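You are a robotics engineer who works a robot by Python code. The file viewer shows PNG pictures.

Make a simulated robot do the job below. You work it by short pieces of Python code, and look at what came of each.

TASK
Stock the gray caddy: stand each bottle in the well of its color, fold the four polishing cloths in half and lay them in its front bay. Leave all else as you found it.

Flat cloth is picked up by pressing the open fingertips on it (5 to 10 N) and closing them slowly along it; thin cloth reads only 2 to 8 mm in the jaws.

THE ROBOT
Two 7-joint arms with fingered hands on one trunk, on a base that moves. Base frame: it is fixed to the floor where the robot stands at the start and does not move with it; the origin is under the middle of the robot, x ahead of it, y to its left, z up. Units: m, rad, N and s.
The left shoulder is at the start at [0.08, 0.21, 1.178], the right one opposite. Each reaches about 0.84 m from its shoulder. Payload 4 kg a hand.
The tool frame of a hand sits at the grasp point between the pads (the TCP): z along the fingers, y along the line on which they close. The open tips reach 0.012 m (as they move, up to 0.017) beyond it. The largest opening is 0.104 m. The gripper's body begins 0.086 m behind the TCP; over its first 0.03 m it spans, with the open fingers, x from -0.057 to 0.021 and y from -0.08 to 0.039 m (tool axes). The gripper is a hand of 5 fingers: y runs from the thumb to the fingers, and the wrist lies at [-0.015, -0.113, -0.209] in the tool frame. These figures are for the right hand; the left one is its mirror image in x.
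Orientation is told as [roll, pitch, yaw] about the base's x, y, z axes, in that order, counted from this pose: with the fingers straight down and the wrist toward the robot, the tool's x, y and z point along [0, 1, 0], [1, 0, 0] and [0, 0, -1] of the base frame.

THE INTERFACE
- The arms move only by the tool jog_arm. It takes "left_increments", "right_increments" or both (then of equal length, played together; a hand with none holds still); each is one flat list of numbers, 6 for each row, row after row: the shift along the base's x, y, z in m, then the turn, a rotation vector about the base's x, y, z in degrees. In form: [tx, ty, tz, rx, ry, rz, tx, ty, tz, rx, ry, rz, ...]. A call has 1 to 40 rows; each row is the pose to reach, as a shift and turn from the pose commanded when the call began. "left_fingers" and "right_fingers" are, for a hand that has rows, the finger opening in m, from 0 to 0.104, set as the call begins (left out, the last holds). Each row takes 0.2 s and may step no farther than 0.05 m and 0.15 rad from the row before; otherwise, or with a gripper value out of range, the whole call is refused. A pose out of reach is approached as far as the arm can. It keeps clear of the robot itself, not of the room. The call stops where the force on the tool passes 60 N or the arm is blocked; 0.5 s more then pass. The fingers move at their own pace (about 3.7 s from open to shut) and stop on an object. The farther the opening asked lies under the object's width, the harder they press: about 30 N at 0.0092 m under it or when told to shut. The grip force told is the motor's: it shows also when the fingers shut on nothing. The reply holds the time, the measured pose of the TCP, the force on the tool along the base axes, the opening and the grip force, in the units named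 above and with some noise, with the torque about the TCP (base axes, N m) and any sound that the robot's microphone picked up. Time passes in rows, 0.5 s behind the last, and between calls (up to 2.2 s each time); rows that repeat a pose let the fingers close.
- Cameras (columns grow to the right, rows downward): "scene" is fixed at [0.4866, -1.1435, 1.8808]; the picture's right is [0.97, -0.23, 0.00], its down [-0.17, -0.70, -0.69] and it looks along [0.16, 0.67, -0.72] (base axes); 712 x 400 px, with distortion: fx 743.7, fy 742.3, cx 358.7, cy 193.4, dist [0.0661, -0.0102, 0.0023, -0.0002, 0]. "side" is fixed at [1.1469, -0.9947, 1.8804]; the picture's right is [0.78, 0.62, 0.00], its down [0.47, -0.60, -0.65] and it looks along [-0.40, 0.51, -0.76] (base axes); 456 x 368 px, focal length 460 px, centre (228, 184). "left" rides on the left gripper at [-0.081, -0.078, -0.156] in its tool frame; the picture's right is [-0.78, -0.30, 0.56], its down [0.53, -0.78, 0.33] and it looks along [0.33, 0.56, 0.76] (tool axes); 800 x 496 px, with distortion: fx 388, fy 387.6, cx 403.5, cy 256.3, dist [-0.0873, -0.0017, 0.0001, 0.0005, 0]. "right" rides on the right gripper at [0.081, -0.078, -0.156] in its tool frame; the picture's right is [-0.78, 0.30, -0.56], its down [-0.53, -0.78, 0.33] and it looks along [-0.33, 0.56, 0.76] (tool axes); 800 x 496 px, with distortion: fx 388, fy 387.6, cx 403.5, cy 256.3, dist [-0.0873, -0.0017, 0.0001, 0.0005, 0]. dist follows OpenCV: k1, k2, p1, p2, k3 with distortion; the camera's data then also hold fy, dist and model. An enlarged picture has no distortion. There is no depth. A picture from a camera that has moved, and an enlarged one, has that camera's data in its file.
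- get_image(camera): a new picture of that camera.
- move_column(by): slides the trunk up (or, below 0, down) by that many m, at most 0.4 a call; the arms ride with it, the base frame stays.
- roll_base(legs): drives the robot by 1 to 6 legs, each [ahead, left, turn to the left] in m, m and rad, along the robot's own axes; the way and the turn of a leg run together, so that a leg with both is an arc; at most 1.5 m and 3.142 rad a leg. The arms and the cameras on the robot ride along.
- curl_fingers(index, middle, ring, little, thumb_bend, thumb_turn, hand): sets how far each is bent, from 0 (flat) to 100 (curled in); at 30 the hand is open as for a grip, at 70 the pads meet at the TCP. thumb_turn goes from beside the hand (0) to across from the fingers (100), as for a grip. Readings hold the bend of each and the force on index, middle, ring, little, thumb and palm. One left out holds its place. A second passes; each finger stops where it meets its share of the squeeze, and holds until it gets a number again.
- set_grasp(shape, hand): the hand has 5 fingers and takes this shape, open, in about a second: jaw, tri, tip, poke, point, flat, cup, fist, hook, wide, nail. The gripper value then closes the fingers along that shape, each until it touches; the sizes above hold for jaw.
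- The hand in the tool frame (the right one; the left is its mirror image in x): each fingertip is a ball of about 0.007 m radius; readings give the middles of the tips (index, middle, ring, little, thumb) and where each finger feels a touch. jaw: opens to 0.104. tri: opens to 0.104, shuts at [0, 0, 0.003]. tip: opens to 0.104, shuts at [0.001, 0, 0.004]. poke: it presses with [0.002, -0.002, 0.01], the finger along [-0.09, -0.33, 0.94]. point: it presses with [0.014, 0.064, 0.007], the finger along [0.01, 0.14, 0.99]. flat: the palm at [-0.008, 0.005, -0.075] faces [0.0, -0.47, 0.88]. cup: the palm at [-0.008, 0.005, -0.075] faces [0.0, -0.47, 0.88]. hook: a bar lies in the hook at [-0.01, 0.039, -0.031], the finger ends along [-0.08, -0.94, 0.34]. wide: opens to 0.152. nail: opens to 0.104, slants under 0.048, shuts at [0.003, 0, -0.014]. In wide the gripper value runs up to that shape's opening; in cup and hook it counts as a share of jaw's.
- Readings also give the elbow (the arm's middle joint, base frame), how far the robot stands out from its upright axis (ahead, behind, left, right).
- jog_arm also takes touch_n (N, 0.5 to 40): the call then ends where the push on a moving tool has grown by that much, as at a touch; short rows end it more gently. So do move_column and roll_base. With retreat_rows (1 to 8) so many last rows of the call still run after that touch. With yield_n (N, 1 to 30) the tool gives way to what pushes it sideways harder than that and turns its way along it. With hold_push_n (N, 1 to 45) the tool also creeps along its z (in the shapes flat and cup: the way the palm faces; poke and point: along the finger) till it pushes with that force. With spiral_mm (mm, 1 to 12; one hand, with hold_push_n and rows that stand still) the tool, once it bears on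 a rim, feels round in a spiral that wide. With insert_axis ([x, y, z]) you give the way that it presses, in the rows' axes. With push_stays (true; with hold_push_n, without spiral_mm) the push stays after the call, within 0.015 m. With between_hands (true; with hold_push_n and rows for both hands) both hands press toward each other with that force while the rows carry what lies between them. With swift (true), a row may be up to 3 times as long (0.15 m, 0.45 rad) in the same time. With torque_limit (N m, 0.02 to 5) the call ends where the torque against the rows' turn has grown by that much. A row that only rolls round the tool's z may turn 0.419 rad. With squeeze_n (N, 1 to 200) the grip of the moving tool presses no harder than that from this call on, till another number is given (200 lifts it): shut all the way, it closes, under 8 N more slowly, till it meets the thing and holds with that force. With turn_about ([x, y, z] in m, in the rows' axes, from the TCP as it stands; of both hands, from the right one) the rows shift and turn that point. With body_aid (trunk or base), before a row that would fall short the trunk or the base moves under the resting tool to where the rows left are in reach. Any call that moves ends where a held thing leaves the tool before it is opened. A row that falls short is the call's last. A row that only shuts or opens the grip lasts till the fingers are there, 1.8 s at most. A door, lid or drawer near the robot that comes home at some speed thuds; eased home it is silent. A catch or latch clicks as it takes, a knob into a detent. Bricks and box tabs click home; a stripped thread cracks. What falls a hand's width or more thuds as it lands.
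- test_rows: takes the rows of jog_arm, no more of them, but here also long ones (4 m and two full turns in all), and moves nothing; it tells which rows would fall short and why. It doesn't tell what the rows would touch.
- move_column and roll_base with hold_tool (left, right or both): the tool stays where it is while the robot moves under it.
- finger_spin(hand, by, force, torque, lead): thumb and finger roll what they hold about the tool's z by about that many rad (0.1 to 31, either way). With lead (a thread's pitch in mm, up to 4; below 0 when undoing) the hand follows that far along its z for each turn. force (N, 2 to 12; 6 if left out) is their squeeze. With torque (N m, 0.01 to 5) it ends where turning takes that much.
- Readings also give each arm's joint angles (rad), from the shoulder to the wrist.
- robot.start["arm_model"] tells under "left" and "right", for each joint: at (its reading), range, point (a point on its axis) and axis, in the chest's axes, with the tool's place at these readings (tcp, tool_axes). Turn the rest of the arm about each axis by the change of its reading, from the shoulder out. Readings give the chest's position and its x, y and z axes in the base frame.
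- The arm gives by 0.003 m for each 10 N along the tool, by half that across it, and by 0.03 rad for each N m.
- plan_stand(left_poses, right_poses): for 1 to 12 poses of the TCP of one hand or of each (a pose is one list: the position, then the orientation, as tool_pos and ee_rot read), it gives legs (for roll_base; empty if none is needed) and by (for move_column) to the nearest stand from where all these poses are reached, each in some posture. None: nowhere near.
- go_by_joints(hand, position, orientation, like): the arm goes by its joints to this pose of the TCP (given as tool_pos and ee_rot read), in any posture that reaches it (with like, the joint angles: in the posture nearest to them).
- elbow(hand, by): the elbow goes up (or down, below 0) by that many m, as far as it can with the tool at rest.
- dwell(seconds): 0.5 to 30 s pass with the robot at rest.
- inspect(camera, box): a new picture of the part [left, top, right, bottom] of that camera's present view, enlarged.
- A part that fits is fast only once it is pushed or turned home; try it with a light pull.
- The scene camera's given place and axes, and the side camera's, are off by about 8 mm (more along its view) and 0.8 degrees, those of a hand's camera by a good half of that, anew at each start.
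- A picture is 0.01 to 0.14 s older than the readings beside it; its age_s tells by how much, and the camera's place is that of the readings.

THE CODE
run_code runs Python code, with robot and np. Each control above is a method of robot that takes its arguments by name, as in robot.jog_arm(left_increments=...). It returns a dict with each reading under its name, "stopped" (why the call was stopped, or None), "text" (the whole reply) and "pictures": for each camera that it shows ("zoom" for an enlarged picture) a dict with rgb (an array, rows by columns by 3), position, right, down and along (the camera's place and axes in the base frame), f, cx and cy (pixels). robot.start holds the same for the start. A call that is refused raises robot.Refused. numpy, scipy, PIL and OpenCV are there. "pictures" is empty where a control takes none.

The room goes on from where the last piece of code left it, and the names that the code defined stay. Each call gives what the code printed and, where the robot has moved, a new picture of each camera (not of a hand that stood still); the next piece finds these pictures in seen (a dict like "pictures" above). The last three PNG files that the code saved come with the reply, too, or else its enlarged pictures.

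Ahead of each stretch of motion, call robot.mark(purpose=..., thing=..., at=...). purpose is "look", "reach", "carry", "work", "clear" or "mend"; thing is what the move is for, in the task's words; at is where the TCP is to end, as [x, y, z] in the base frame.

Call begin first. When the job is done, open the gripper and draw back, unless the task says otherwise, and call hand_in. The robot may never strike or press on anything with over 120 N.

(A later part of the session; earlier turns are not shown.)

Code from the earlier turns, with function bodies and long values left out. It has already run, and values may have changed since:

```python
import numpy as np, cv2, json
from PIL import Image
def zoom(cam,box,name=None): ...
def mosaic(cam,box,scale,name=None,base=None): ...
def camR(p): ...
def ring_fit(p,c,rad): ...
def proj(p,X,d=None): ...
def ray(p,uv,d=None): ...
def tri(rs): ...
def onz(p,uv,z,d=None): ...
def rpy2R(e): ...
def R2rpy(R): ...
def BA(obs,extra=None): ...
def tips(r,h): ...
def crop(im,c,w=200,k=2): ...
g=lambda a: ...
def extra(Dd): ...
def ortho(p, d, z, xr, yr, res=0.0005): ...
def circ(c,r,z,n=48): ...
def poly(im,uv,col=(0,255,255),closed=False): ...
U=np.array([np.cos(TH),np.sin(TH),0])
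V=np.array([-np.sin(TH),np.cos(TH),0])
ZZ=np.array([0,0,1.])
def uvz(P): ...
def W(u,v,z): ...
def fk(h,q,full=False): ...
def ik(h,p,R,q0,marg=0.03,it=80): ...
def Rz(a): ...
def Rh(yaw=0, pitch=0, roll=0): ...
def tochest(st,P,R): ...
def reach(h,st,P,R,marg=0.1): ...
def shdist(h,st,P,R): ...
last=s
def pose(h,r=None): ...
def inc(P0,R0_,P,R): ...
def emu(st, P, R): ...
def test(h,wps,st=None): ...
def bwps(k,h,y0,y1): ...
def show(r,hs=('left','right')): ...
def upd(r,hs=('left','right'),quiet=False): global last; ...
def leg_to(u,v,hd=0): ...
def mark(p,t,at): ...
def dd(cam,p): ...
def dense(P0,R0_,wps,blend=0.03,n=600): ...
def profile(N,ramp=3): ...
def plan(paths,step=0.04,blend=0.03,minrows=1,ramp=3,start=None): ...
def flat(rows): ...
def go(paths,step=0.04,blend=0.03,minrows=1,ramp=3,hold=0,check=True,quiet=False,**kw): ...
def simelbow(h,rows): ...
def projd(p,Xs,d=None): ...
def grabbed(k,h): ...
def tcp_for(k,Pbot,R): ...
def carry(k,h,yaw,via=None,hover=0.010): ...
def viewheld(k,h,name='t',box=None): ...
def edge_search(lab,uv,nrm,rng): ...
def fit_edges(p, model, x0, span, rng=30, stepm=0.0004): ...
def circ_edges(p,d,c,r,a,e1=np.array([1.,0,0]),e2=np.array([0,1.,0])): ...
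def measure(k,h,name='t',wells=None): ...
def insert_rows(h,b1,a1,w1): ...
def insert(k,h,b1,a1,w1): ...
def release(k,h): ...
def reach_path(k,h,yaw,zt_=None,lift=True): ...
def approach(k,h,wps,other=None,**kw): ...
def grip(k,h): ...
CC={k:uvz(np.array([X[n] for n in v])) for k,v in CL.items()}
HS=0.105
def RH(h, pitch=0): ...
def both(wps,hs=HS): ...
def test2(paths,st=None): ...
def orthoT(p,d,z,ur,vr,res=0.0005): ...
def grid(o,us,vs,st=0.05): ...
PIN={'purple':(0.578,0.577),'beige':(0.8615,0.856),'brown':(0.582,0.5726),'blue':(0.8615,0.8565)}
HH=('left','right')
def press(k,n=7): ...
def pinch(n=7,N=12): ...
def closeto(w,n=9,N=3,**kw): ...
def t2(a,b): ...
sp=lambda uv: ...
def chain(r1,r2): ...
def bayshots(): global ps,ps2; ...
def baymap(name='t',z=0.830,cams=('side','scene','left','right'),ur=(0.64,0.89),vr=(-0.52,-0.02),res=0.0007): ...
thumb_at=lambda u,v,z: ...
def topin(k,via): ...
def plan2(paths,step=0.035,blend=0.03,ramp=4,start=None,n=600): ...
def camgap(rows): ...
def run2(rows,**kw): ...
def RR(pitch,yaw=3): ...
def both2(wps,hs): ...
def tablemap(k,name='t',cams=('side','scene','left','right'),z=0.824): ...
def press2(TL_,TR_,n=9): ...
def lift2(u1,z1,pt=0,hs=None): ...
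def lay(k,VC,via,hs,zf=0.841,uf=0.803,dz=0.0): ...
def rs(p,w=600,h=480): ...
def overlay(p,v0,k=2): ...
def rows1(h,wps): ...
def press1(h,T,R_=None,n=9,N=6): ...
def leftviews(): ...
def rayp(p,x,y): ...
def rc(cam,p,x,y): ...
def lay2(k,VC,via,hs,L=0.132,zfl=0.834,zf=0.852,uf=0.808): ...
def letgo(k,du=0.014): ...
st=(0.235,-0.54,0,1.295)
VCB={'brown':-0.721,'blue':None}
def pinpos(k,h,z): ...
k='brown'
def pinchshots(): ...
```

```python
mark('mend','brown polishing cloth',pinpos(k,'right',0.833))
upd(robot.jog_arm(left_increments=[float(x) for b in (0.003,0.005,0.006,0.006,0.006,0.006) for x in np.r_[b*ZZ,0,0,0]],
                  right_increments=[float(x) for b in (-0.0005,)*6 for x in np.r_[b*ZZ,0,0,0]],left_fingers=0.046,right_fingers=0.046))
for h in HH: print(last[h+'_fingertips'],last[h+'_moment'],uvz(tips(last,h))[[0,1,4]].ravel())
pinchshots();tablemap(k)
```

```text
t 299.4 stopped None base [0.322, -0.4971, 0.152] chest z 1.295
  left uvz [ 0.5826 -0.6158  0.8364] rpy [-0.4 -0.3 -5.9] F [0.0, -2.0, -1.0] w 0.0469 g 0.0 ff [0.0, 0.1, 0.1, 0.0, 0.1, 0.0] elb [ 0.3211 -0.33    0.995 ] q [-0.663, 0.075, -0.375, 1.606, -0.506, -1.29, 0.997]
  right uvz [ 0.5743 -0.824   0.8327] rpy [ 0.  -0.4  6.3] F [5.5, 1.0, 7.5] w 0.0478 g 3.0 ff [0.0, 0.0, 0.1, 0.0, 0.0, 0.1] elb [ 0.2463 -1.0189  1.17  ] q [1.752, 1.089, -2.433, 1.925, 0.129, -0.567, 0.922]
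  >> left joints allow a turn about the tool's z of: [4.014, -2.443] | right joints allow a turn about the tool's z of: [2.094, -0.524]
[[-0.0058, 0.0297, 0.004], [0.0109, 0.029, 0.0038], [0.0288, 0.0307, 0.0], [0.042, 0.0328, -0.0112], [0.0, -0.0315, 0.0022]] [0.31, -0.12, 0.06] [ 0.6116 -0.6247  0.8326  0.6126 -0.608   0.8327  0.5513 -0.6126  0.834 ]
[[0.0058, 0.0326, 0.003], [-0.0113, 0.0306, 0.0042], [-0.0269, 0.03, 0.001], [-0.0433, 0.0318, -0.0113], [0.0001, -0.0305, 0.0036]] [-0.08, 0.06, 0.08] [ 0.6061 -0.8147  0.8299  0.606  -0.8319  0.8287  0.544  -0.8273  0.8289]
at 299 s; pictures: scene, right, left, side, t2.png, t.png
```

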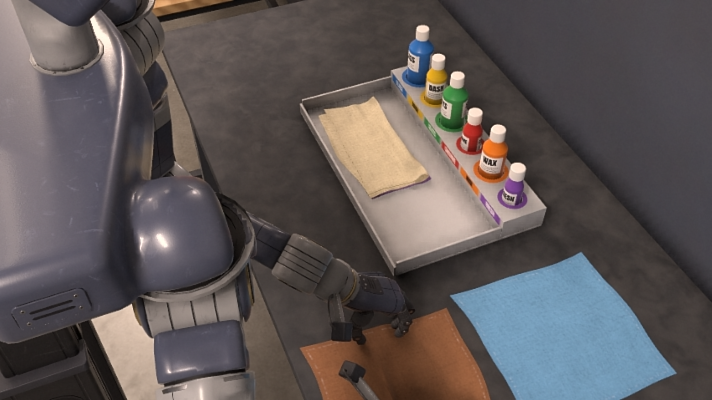

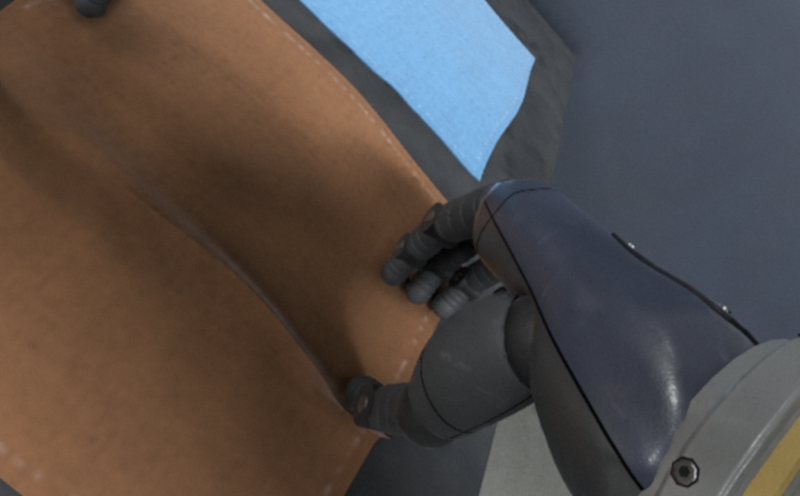

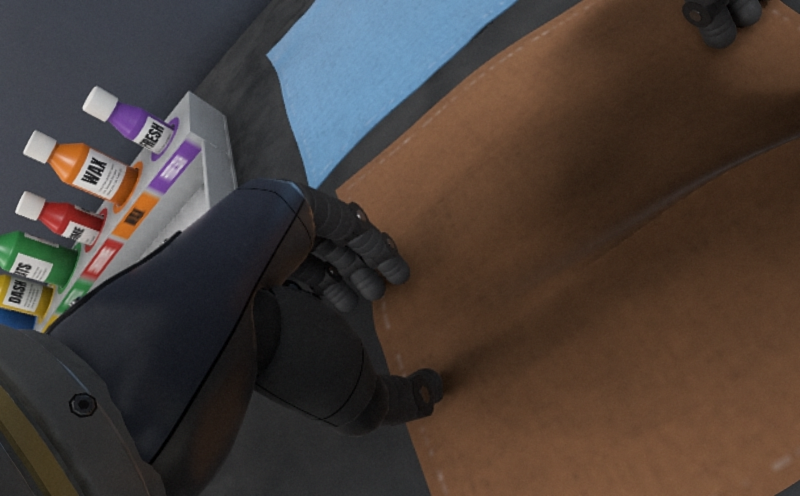

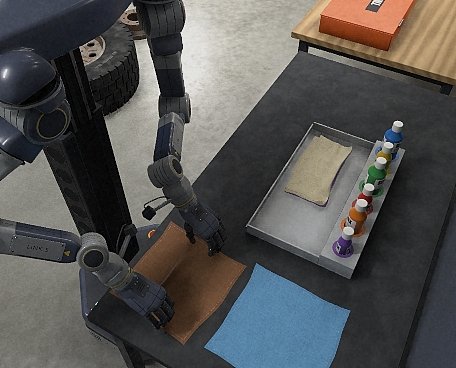

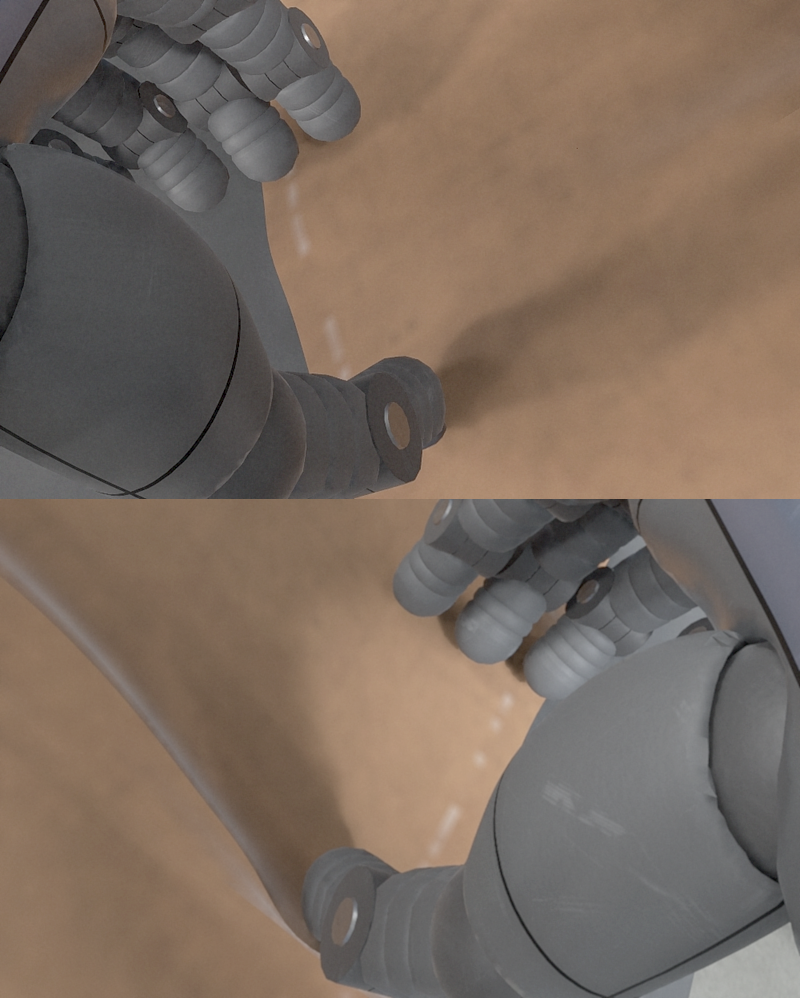

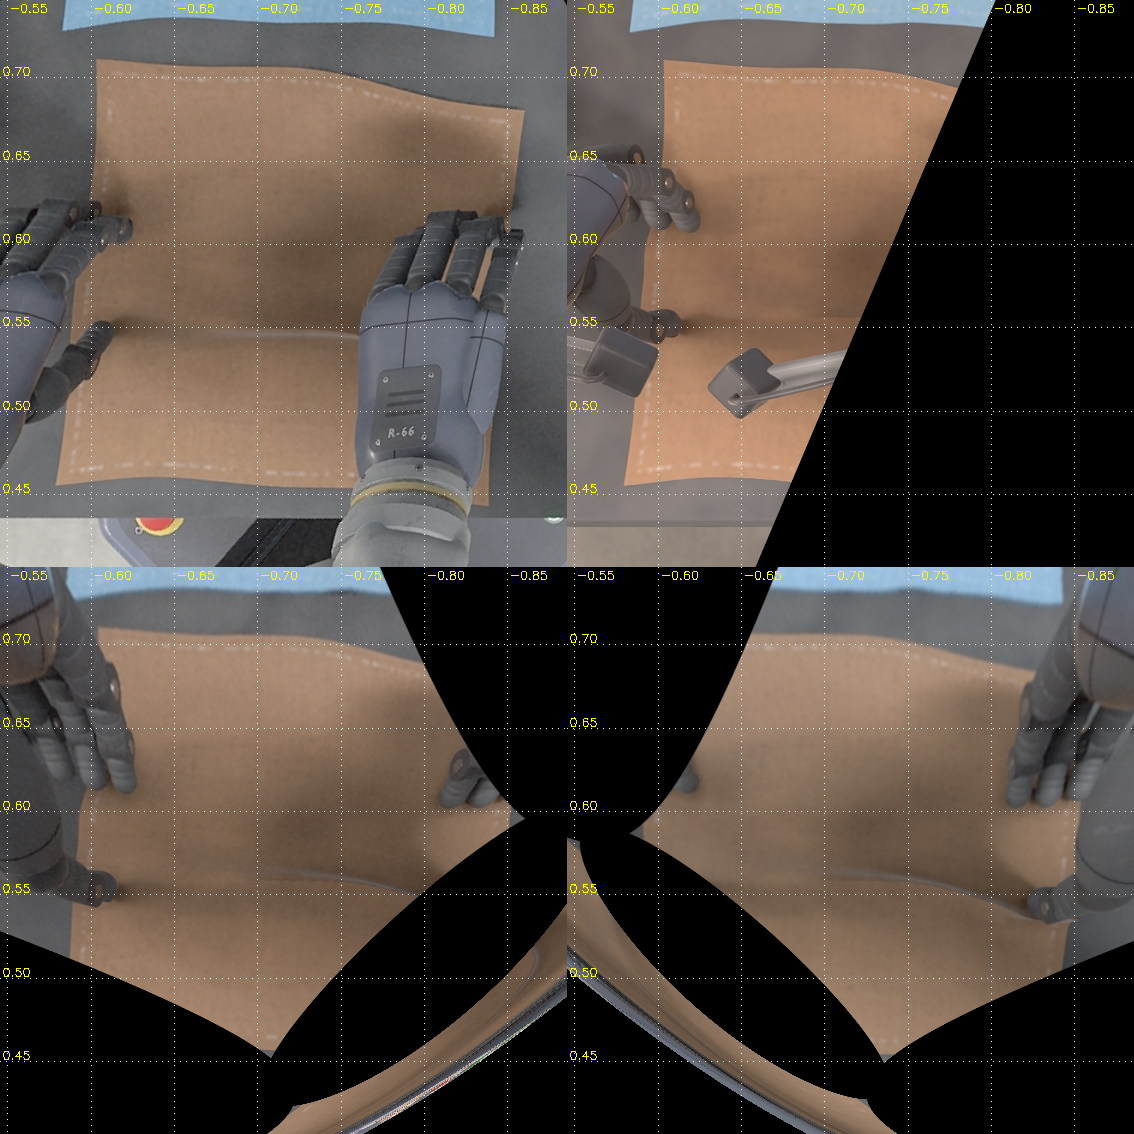

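```python
upd(robot.jog_arm(right_increments=[float(x) for a in (0.003,0.008,0.014,0.020,0.024,0.026) for x in np.r_[a*U,0,0,0]],hold_push_n=6),('right',))
pinchshots();tablemap(k)
```

```text
t 301.0 stopped None base [0.322, -0.4972, 0.152] chest z 1.295
  right uvz [ 0.5964 -0.824   0.8324] rpy [0.1 0.  6.3] F [-3.6, -1.1, 6.9] w 0.0434 g 0.6 ff [0.0, 0.1, 0.1, 0.0, 0.0, 0.1] elb [ 0.273  -1.0232  1.167 ] q [1.649, 1.084, -2.363, 1.876, 0.206, -0.59, 0.916]
  >> right joints allow a turn about the tool's z of: [1.92, -0.524]
at 301 s; pictures: scene, right, side, t2.png, t.png
```

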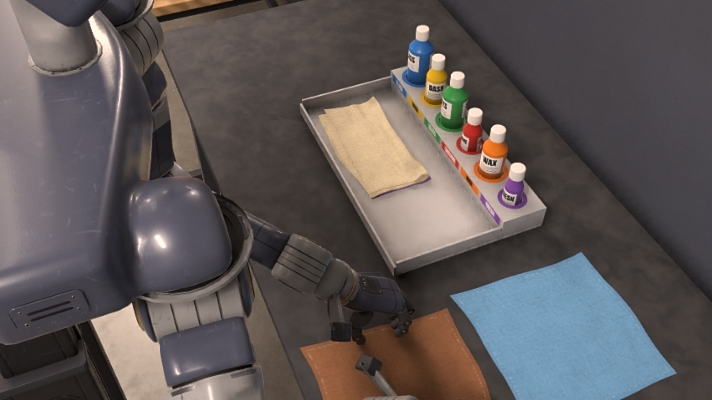

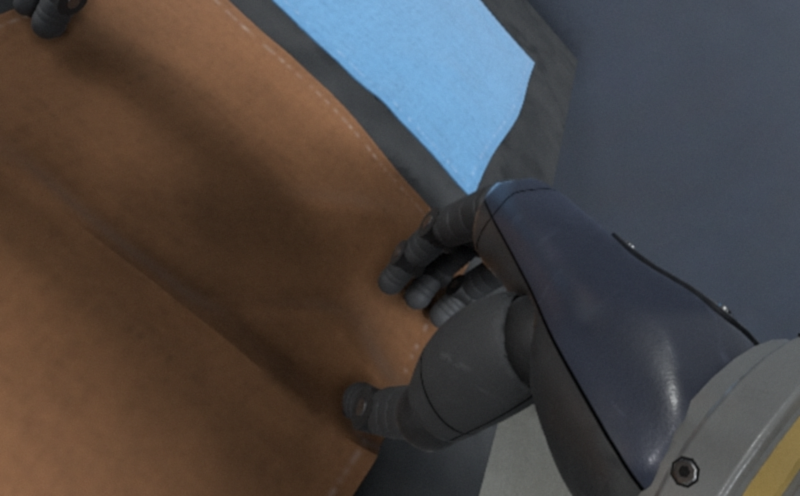

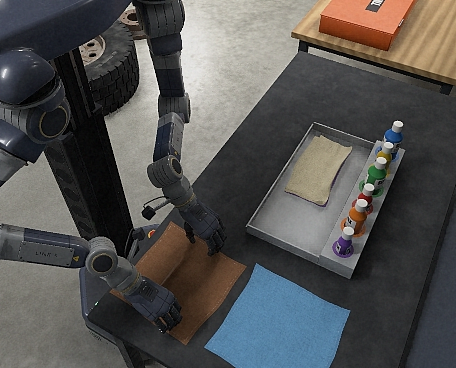

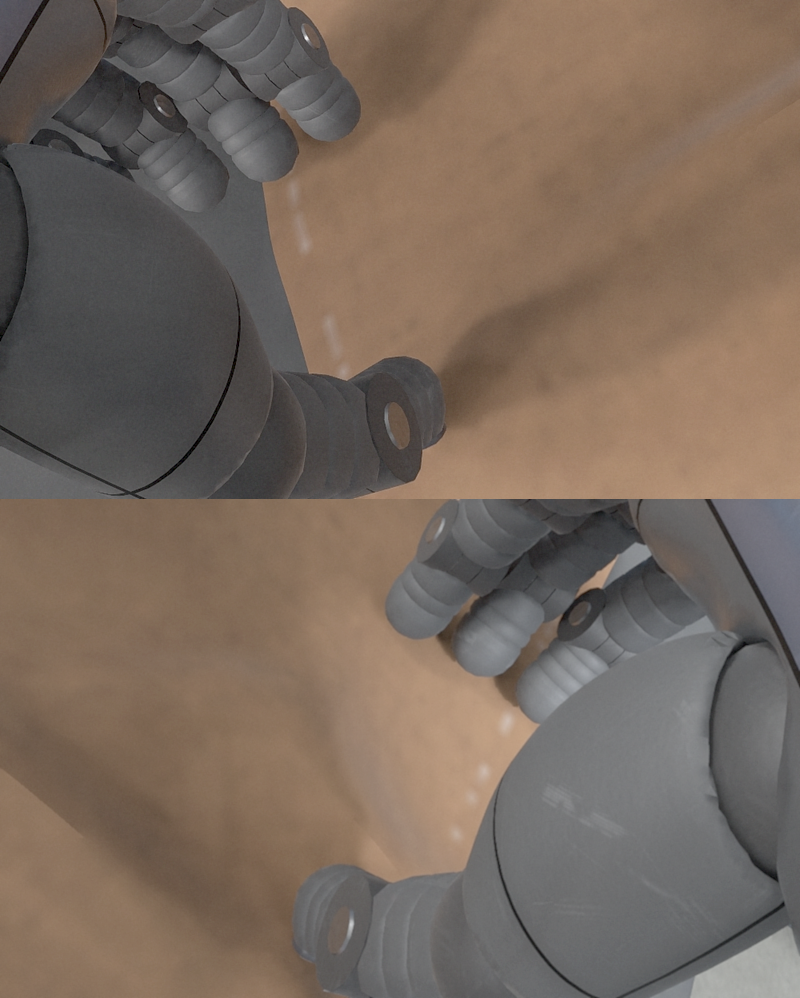

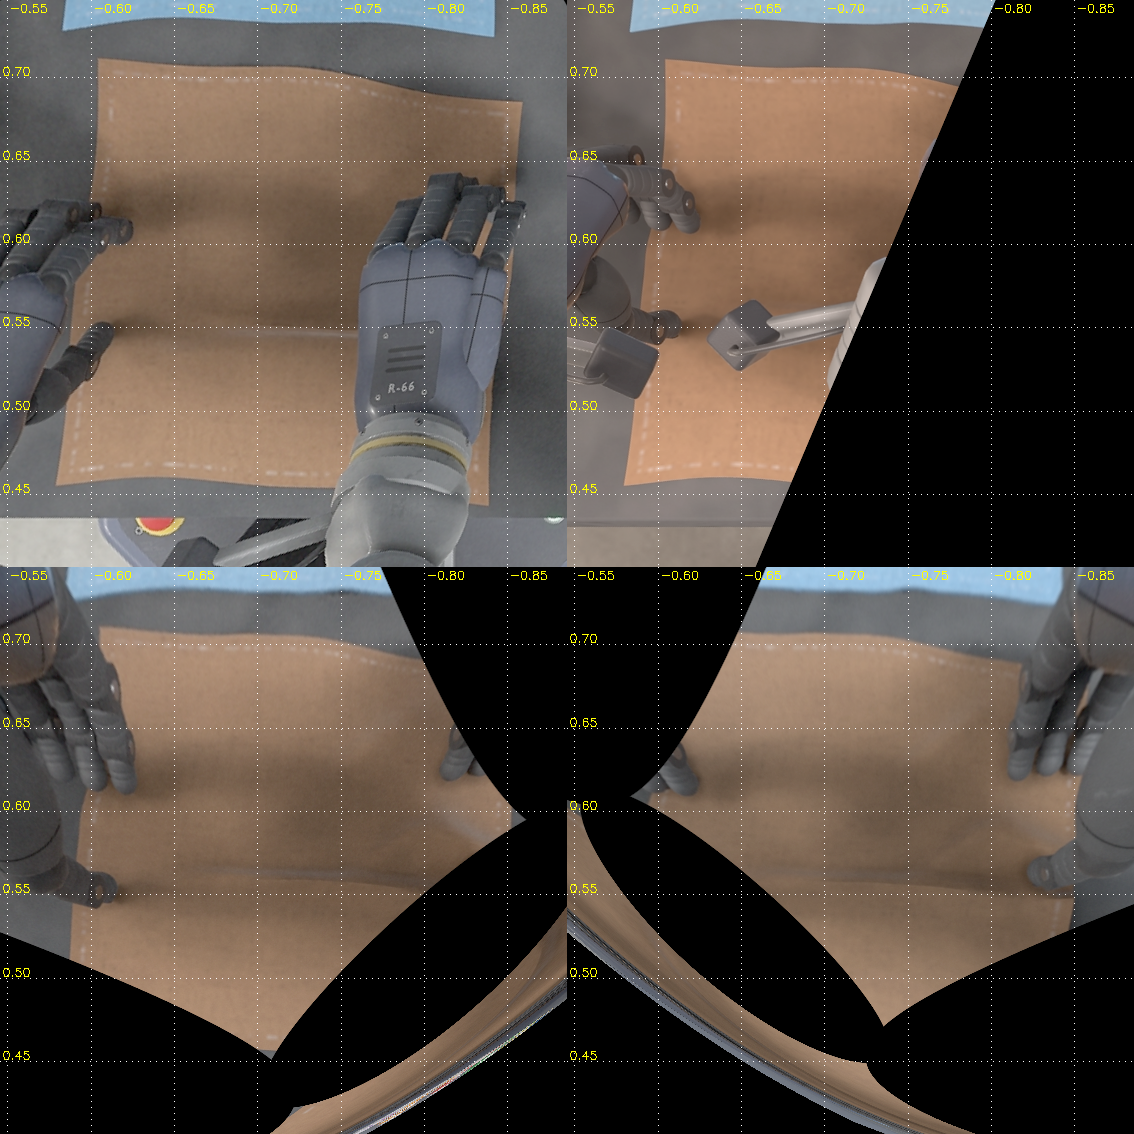

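```python
Rr=RH('right',2)
wp=[(W(u,-0.824,z),R_) for u,z,R_ in[(0.598,0.841,RH('right')),(0.597,0.852,RH('right',0.5)),(0.590,0.858,RH('right',1)),(0.578,0.859,RH('right',1.5)),(0.568,0.857,Rr),(0.565,0.854,Rr)]]
upd(robot.jog_arm(right_increments=rows1('right',wp),right_fingers=0.058),('right',))
tablemap(k)
a=zoom('side',[105,215,255,350]);b=zoom('right',[200,200,520,496]);c=zoom('left',[560,20,800,240]);d=zoom('scene',[295,295,470,400])
def four(ps,name='t3.png',w=800,h=560):
    Image.fromarray(np.vstack([np.hstack([rs(p,w,h) for p in ps[i:i+2]]) for i in range(0,len(ps),2)])).save(name)
four([a,d,c,b])
```

```text
t 302.6 stopped None base [0.3219, -0.4972, 0.152] chest z 1.2958
  right uvz [ 0.5669 -0.8251  0.8526] rpy [-0.6 -2.1  6.2] F [0.3, 0.0, 0.7] w 0.0571 g 0.0 ff [0.1, 0.0, 0.0, 0.0, 0.0, 0.1] elb [ 0.2346 -1.0221  1.184 ] q [1.792, 1.138, -2.456, 2.0, 0.063, -0.574, 0.979]
  >> right joints allow a turn about the tool's z of: [2.269, -5.236]
at 303 s; pictures: scene, right, side, t.png, t3.png
```

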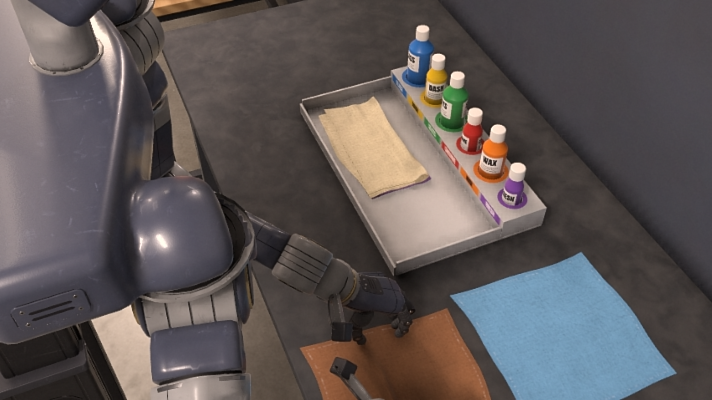

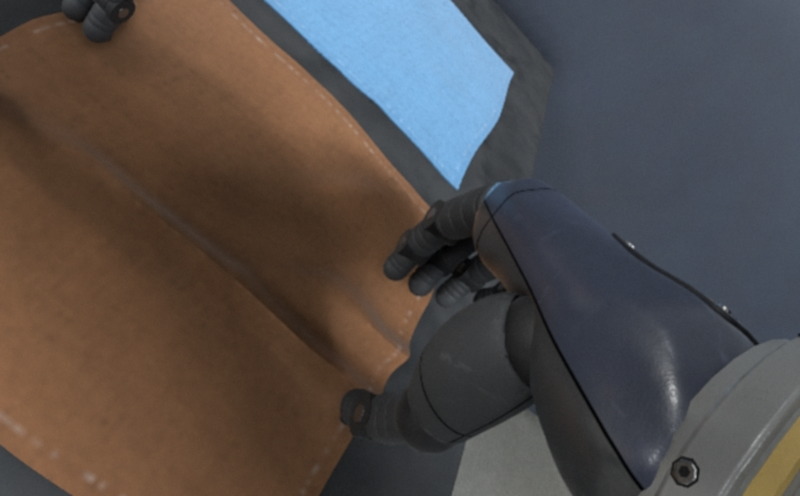

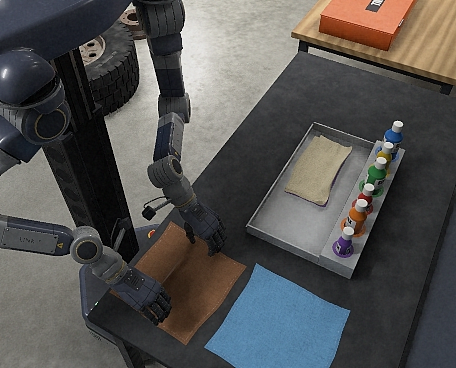

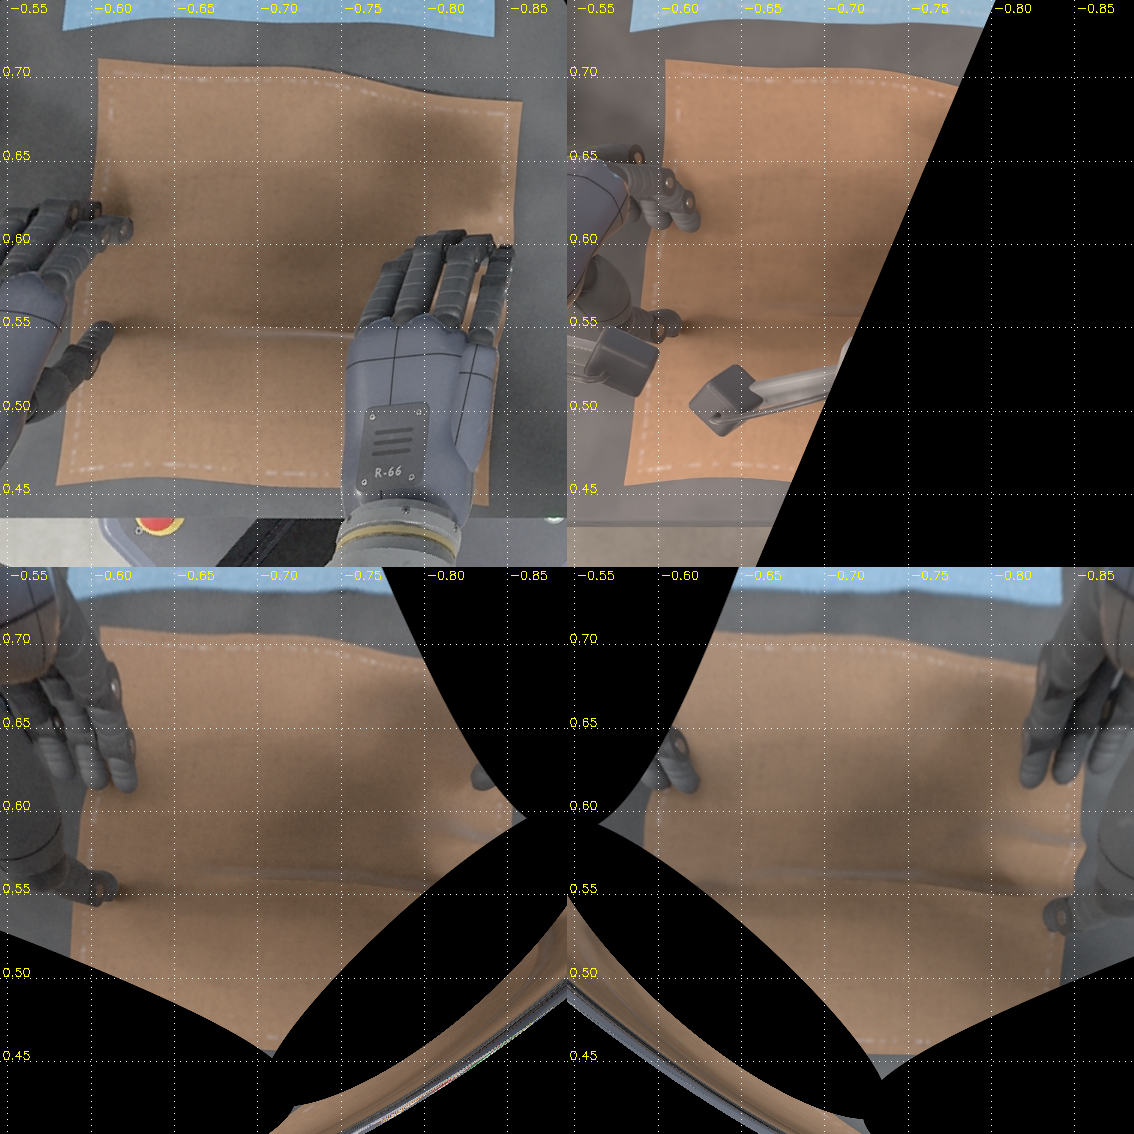

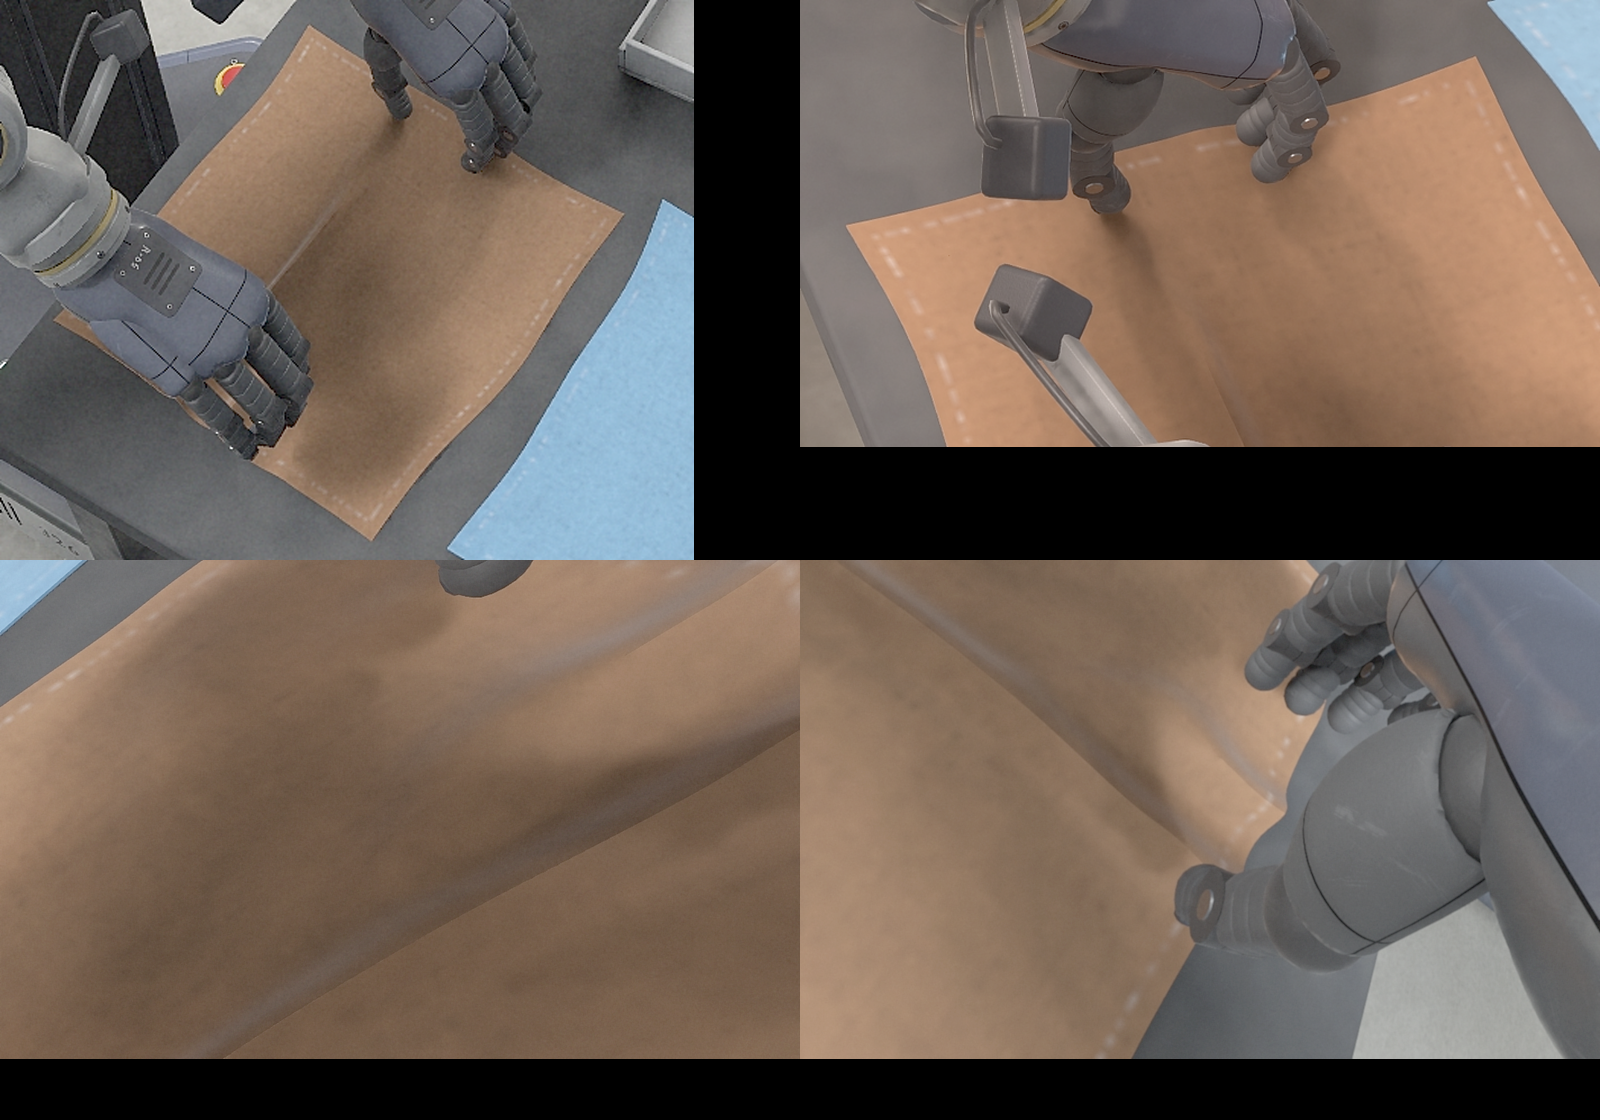

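```python
PT=2.5
TL_=W(0.5835,-0.618,0.835);TR_=W(0.5595,-0.824,0.835)
rows={}
Pl,Rl0=pose('left');Pr,Rr0=pose('right')
al=np.array(inc(Pl,Rl0,TL_+0.003*ZZ,RH('left',PT)));ar=np.array(inc(Pr,Rr0,TR_+0.004*ZZ,RH('right',PT)))
L_=[];R_=[]
for f,fz in((0.35,0.0),(0.75,0.2),(1,0.5),(1,0.8),(1,1)):
    x=al*f;x[2]=al[2]*fz+0.002*np.sin(np.pi*fz)+(0.001 if fz==0 else 0);L_.append(x);y=ar*f;y[2]=ar[2]*fz;R_.append(y)
rows={'left':np.array(L_),'right':np.array(R_)}
run2(rows,left_fingers=0.051,right_fingers=0.051)
def press2(TL_,TR_,n=9,pt=0):
    rows={}
    for h,T in(('left',TL_),('right',TR_)):
        P,R=pose(h);a=np.array(inc(P,R,T,RH(h,pt)));a[2]=max(a[2],-0.004);rows[h]=np.array([a*0.6]+[a]*6)
    upd(robot.jog_arm(**flat(rows),hold_push_n=n))
    for h in HH: print(uvz(tips(last,h))[[0,1,4]].ravel(),last[h+'_moment'])
for h in HH: print(last[h+'_moment'])
press2(TL_,TR_,n=12,pt=PT)
pinchshots();tablemap(k)
```

```text
rows 5 camera gap 0.066
t 303.8 stopped None base [0.322, -0.4972, 0.152] chest z 1.2956
  left uvz [ 0.5836 -0.6178  0.8379] rpy [ 0.2 -2.6 -5.9] F [0.9, -1.0, -0.2] w 0.0496 g 0.0 ff [0.1, 0.0, 0.1, 0.1, 0.0, 0.0] elb [ 0.3203 -0.3288  0.995 ] q [-0.674, 0.068, -0.387, 1.599, -0.557, -1.278, 1.028]
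  right uvz [ 0.5596 -0.8241  0.8386] rpy [-0.3 -2.7  5.6] F [1.1, -0.2, -1.1] w 0.0507 g 0.0 ff [0.1, 0.0, 0.0, 0.0, 0.0, 0.0] elb [ 0.2422 -1.0253  1.188 ] q [1.768, 1.15, -2.525, 1.97, -0.096, -0.545, 1.159]
  >> left joints allow a turn about the tool's z of: [4.014, -2.443] | right joints allow a turn about the tool's z of: [2.269, -0.524]
[0.11, 0.02, -0.02]
[0.11, -0.08, 0.31]
t 305.7 stopped None base [0.322, -0.4972, 0.152] chest z 1.2955
  left uvz [ 0.5835 -0.619   0.8333] rpy [ 0.  -2.2 -5.9] F [0.4, 1.4, 10.9] w 0.0504 g 0.0 ff [0.0, 0.1, 0.0, 0.0, 0.0, 0.0] elb [ 0.3211 -0.33    0.995 ] q [-0.674, 0.075, -0.387, 1.58, -0.548, -1.265, 1.033]
  right uvz [ 0.5596 -0.8235  0.8331] rpy [-0.3 -2.2  6.3] F [2.5, -2.1, 11.1] w 0.0514 g 0.0 ff [0.0, 0.1, 0.0, 0.0, 0.2, 0.1] elb [ 0.2481 -1.0263  1.187 ] q [1.747, 1.147, -2.524, 1.948, -0.082, -0.536, 1.152]
  >> left joints allow a turn about the tool's z of: [4.014, -2.269] | right joints allow a turn about the tool's z of: [2.269, -0.524]
[ 0.615  -0.6279  0.8303  0.6167 -0.6113  0.8306  0.5509 -0.6146  0.8287] [0.01, 0.32, -0.14]
[ 0.5908 -0.8147  0.8304  0.594  -0.8309  0.8304  0.5256 -0.8282  0.829 ] [0.0, 0.44, 0.25]
at 306 s; pictures: scene, right, left, side, t2.png, t.png
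```

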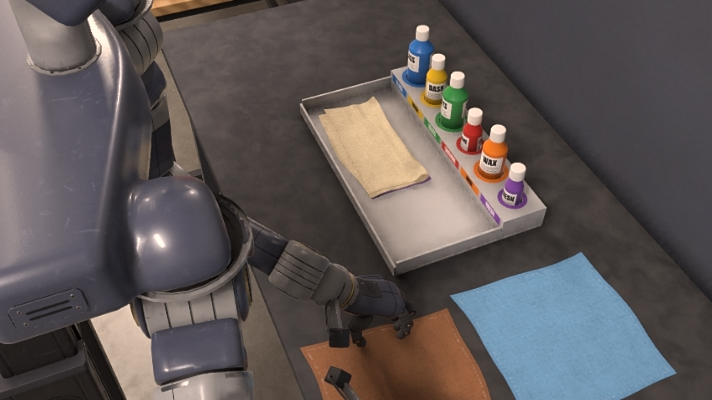

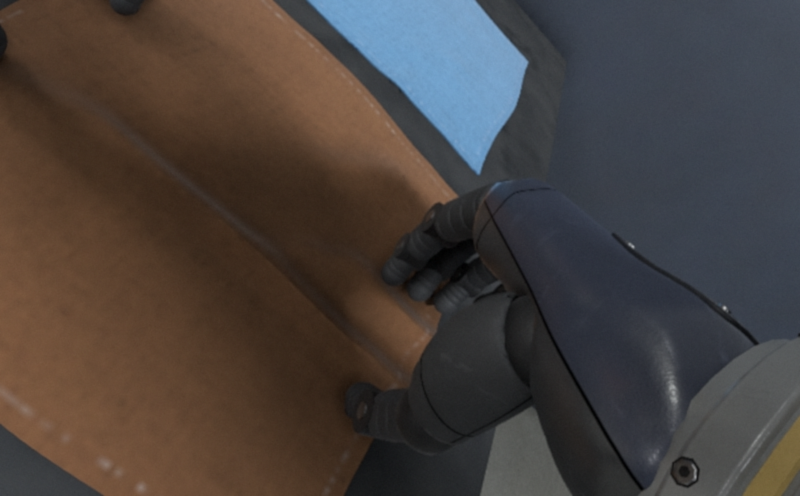

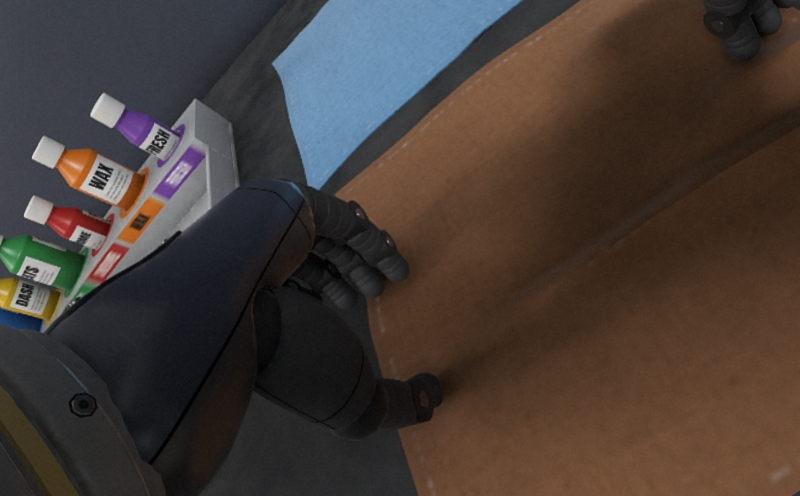

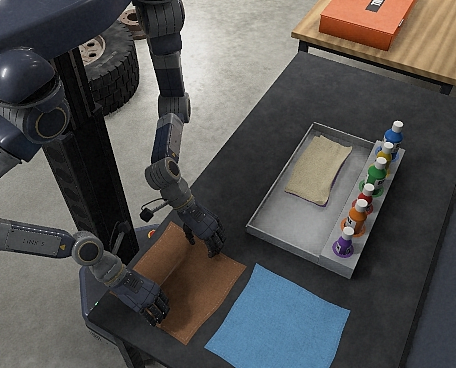

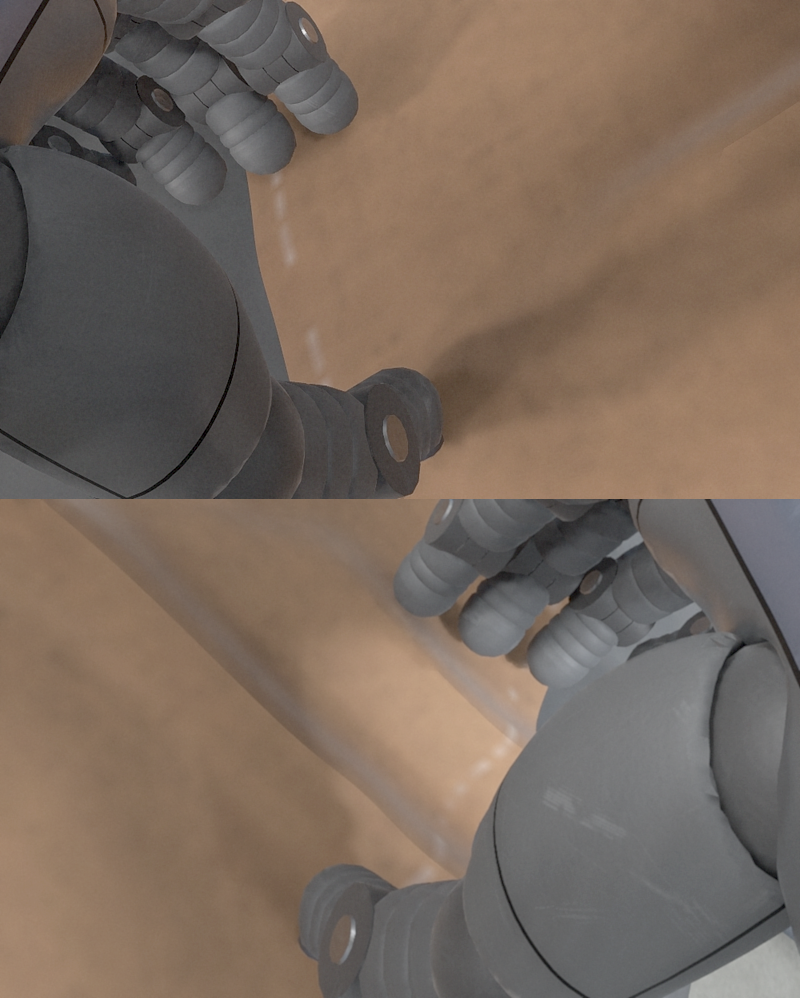

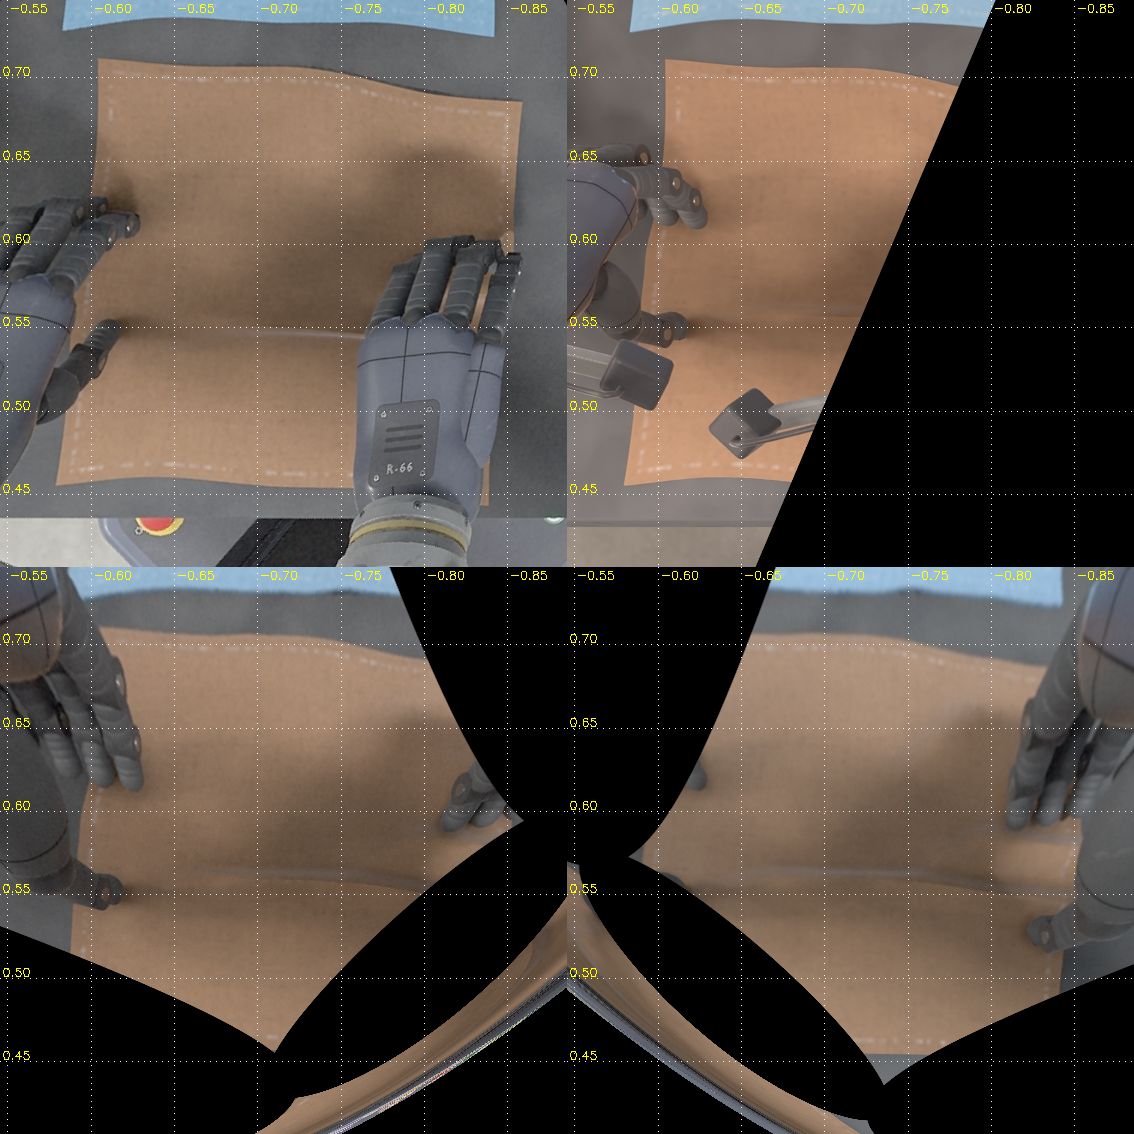

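```python
def tilt(dl,dr,n=12,N=4):
    rows={h:np.array([np.r_[0,0,0,V*d*min(1,(i+1)/2)] for i in range(N)]) for h,d in(('left',dl),('right',dr))}
    upd(robot.jog_arm(**flat(rows),hold_push_n=n))
    for h in HH: print(uvz(tips(last,h))[[0,1,4]].ravel(),last[h+'_moment'])
tilt(1.45,1.45)
pinchshots()
```

```text
t 307.0 stopped None base [0.322, -0.4972, 0.152] chest z 1.2956
  left uvz [ 0.5843 -0.6185  0.8326] rpy [ 0.  -0.8 -6.2] F [0.8, -0.5, 11.2] w 0.0509 g 0.0 ff [0.0, 0.0, 0.0, 0.0, 0.0, 0.1] elb [ 0.3239 -0.3314  0.995 ] q [-0.665, 0.084, -0.379, 1.576, -0.515, -1.276, 1.007]
  right uvz [ 0.56   -0.8243  0.8322] rpy [-0.1 -0.6  6.3] F [2.7, -2.2, 10.9] w 0.0514 g 0.2 ff [0.0, 0.1, 0.1, 0.0, 0.0, 0.1] elb [ 0.2595 -1.0312  1.192 ] q [1.702, 1.166, -2.512, 1.944, -0.028, -0.55, 1.154]
  >> left joints allow a turn about the tool's z of: [4.014, -2.443] | right joints allow a turn about the tool's z of: [2.269, -0.524]
[ 0.6157 -0.6276  0.8288  0.6175 -0.611   0.8291  0.5503 -0.6156  0.8288] [0.25, 0.28, 0.06]
[ 0.5911 -0.8154  0.8286  0.5942 -0.8317  0.8286  0.5267 -0.8281  0.8287] [-0.04, 0.38, 0.21]
at 307 s; pictures: scene, side, t2.png
```

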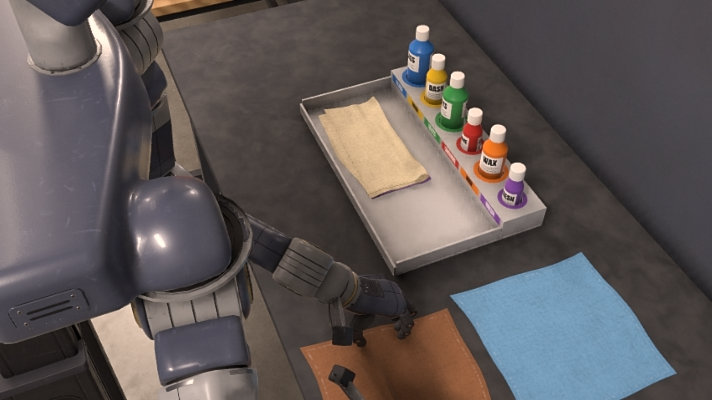

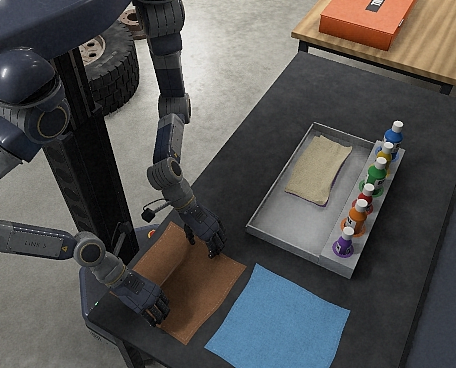

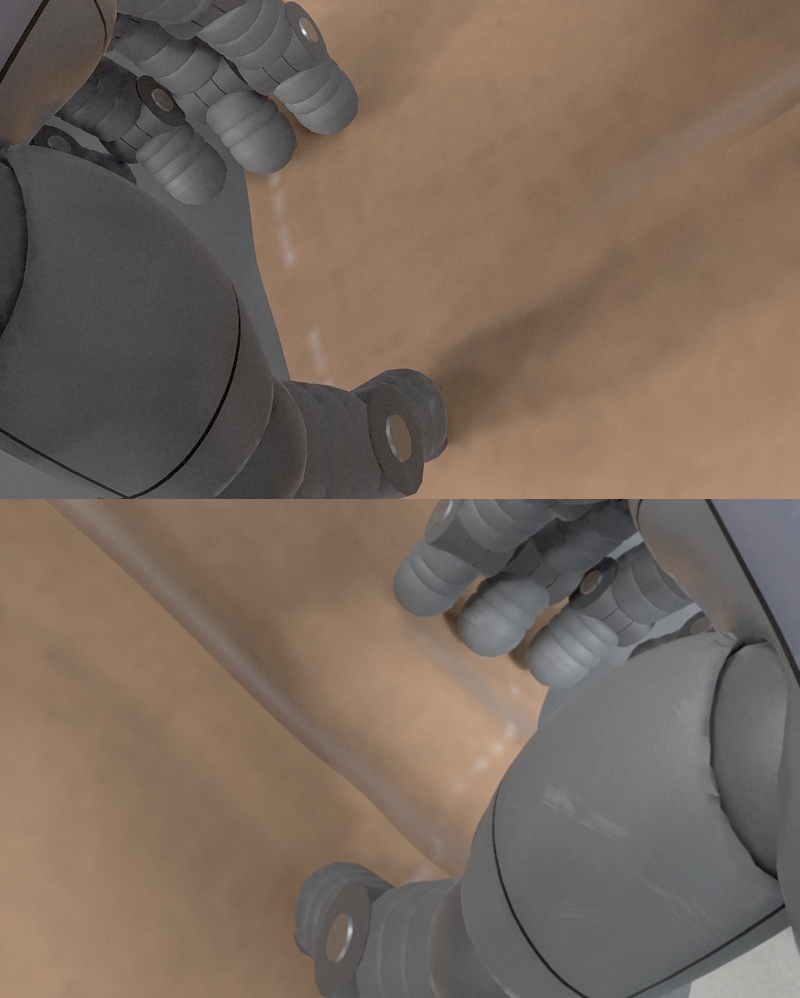

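```python
tilt(0.5,0.5,N=3)
```

```text
t 308.1 stopped None base [0.322, -0.4972, 0.152] chest z 1.2957
  left uvz [ 0.5847 -0.6184  0.8328] rpy [-0.2 -0.5 -6.3] F [-0.1, -0.6, 13.0] w 0.051 g 0.1 ff [0.0, 0.0, 0.1, 0.0, 0.0, 0.0] elb [ 0.3237 -0.3324  0.995 ] q [-0.661, 0.086, -0.377, 1.578, -0.506, -1.274, 0.998]
  right uvz [ 0.56   -0.8241  0.8323] rpy [-0.2 -0.1  6.6] F [2.9, -3.0, 12.5] w 0.051 g 0.1 ff [0.1, 0.0, 0.0, 0.0, 0.1, 0.0] elb [ 0.2634 -1.0318  1.194 ] q [1.686, 1.171, -2.508, 1.943, -0.01, -0.555, 1.15]
  >> left joints allow a turn about the tool's z of: [4.014, -2.443] | right joints allow a turn about the tool's z of: [2.269, -0.524]
[ 0.6161 -0.6275  0.8289  0.619  -0.6108  0.8287  0.5507 -0.6154  0.8292] [0.17, 0.24, 0.09]
[ 0.5911 -0.8151  0.8284  0.5932 -0.8317  0.8286  0.527  -0.8276  0.8295] [-0.01, 0.38, 0.25]
at 308 s; pictures: scene, side
```

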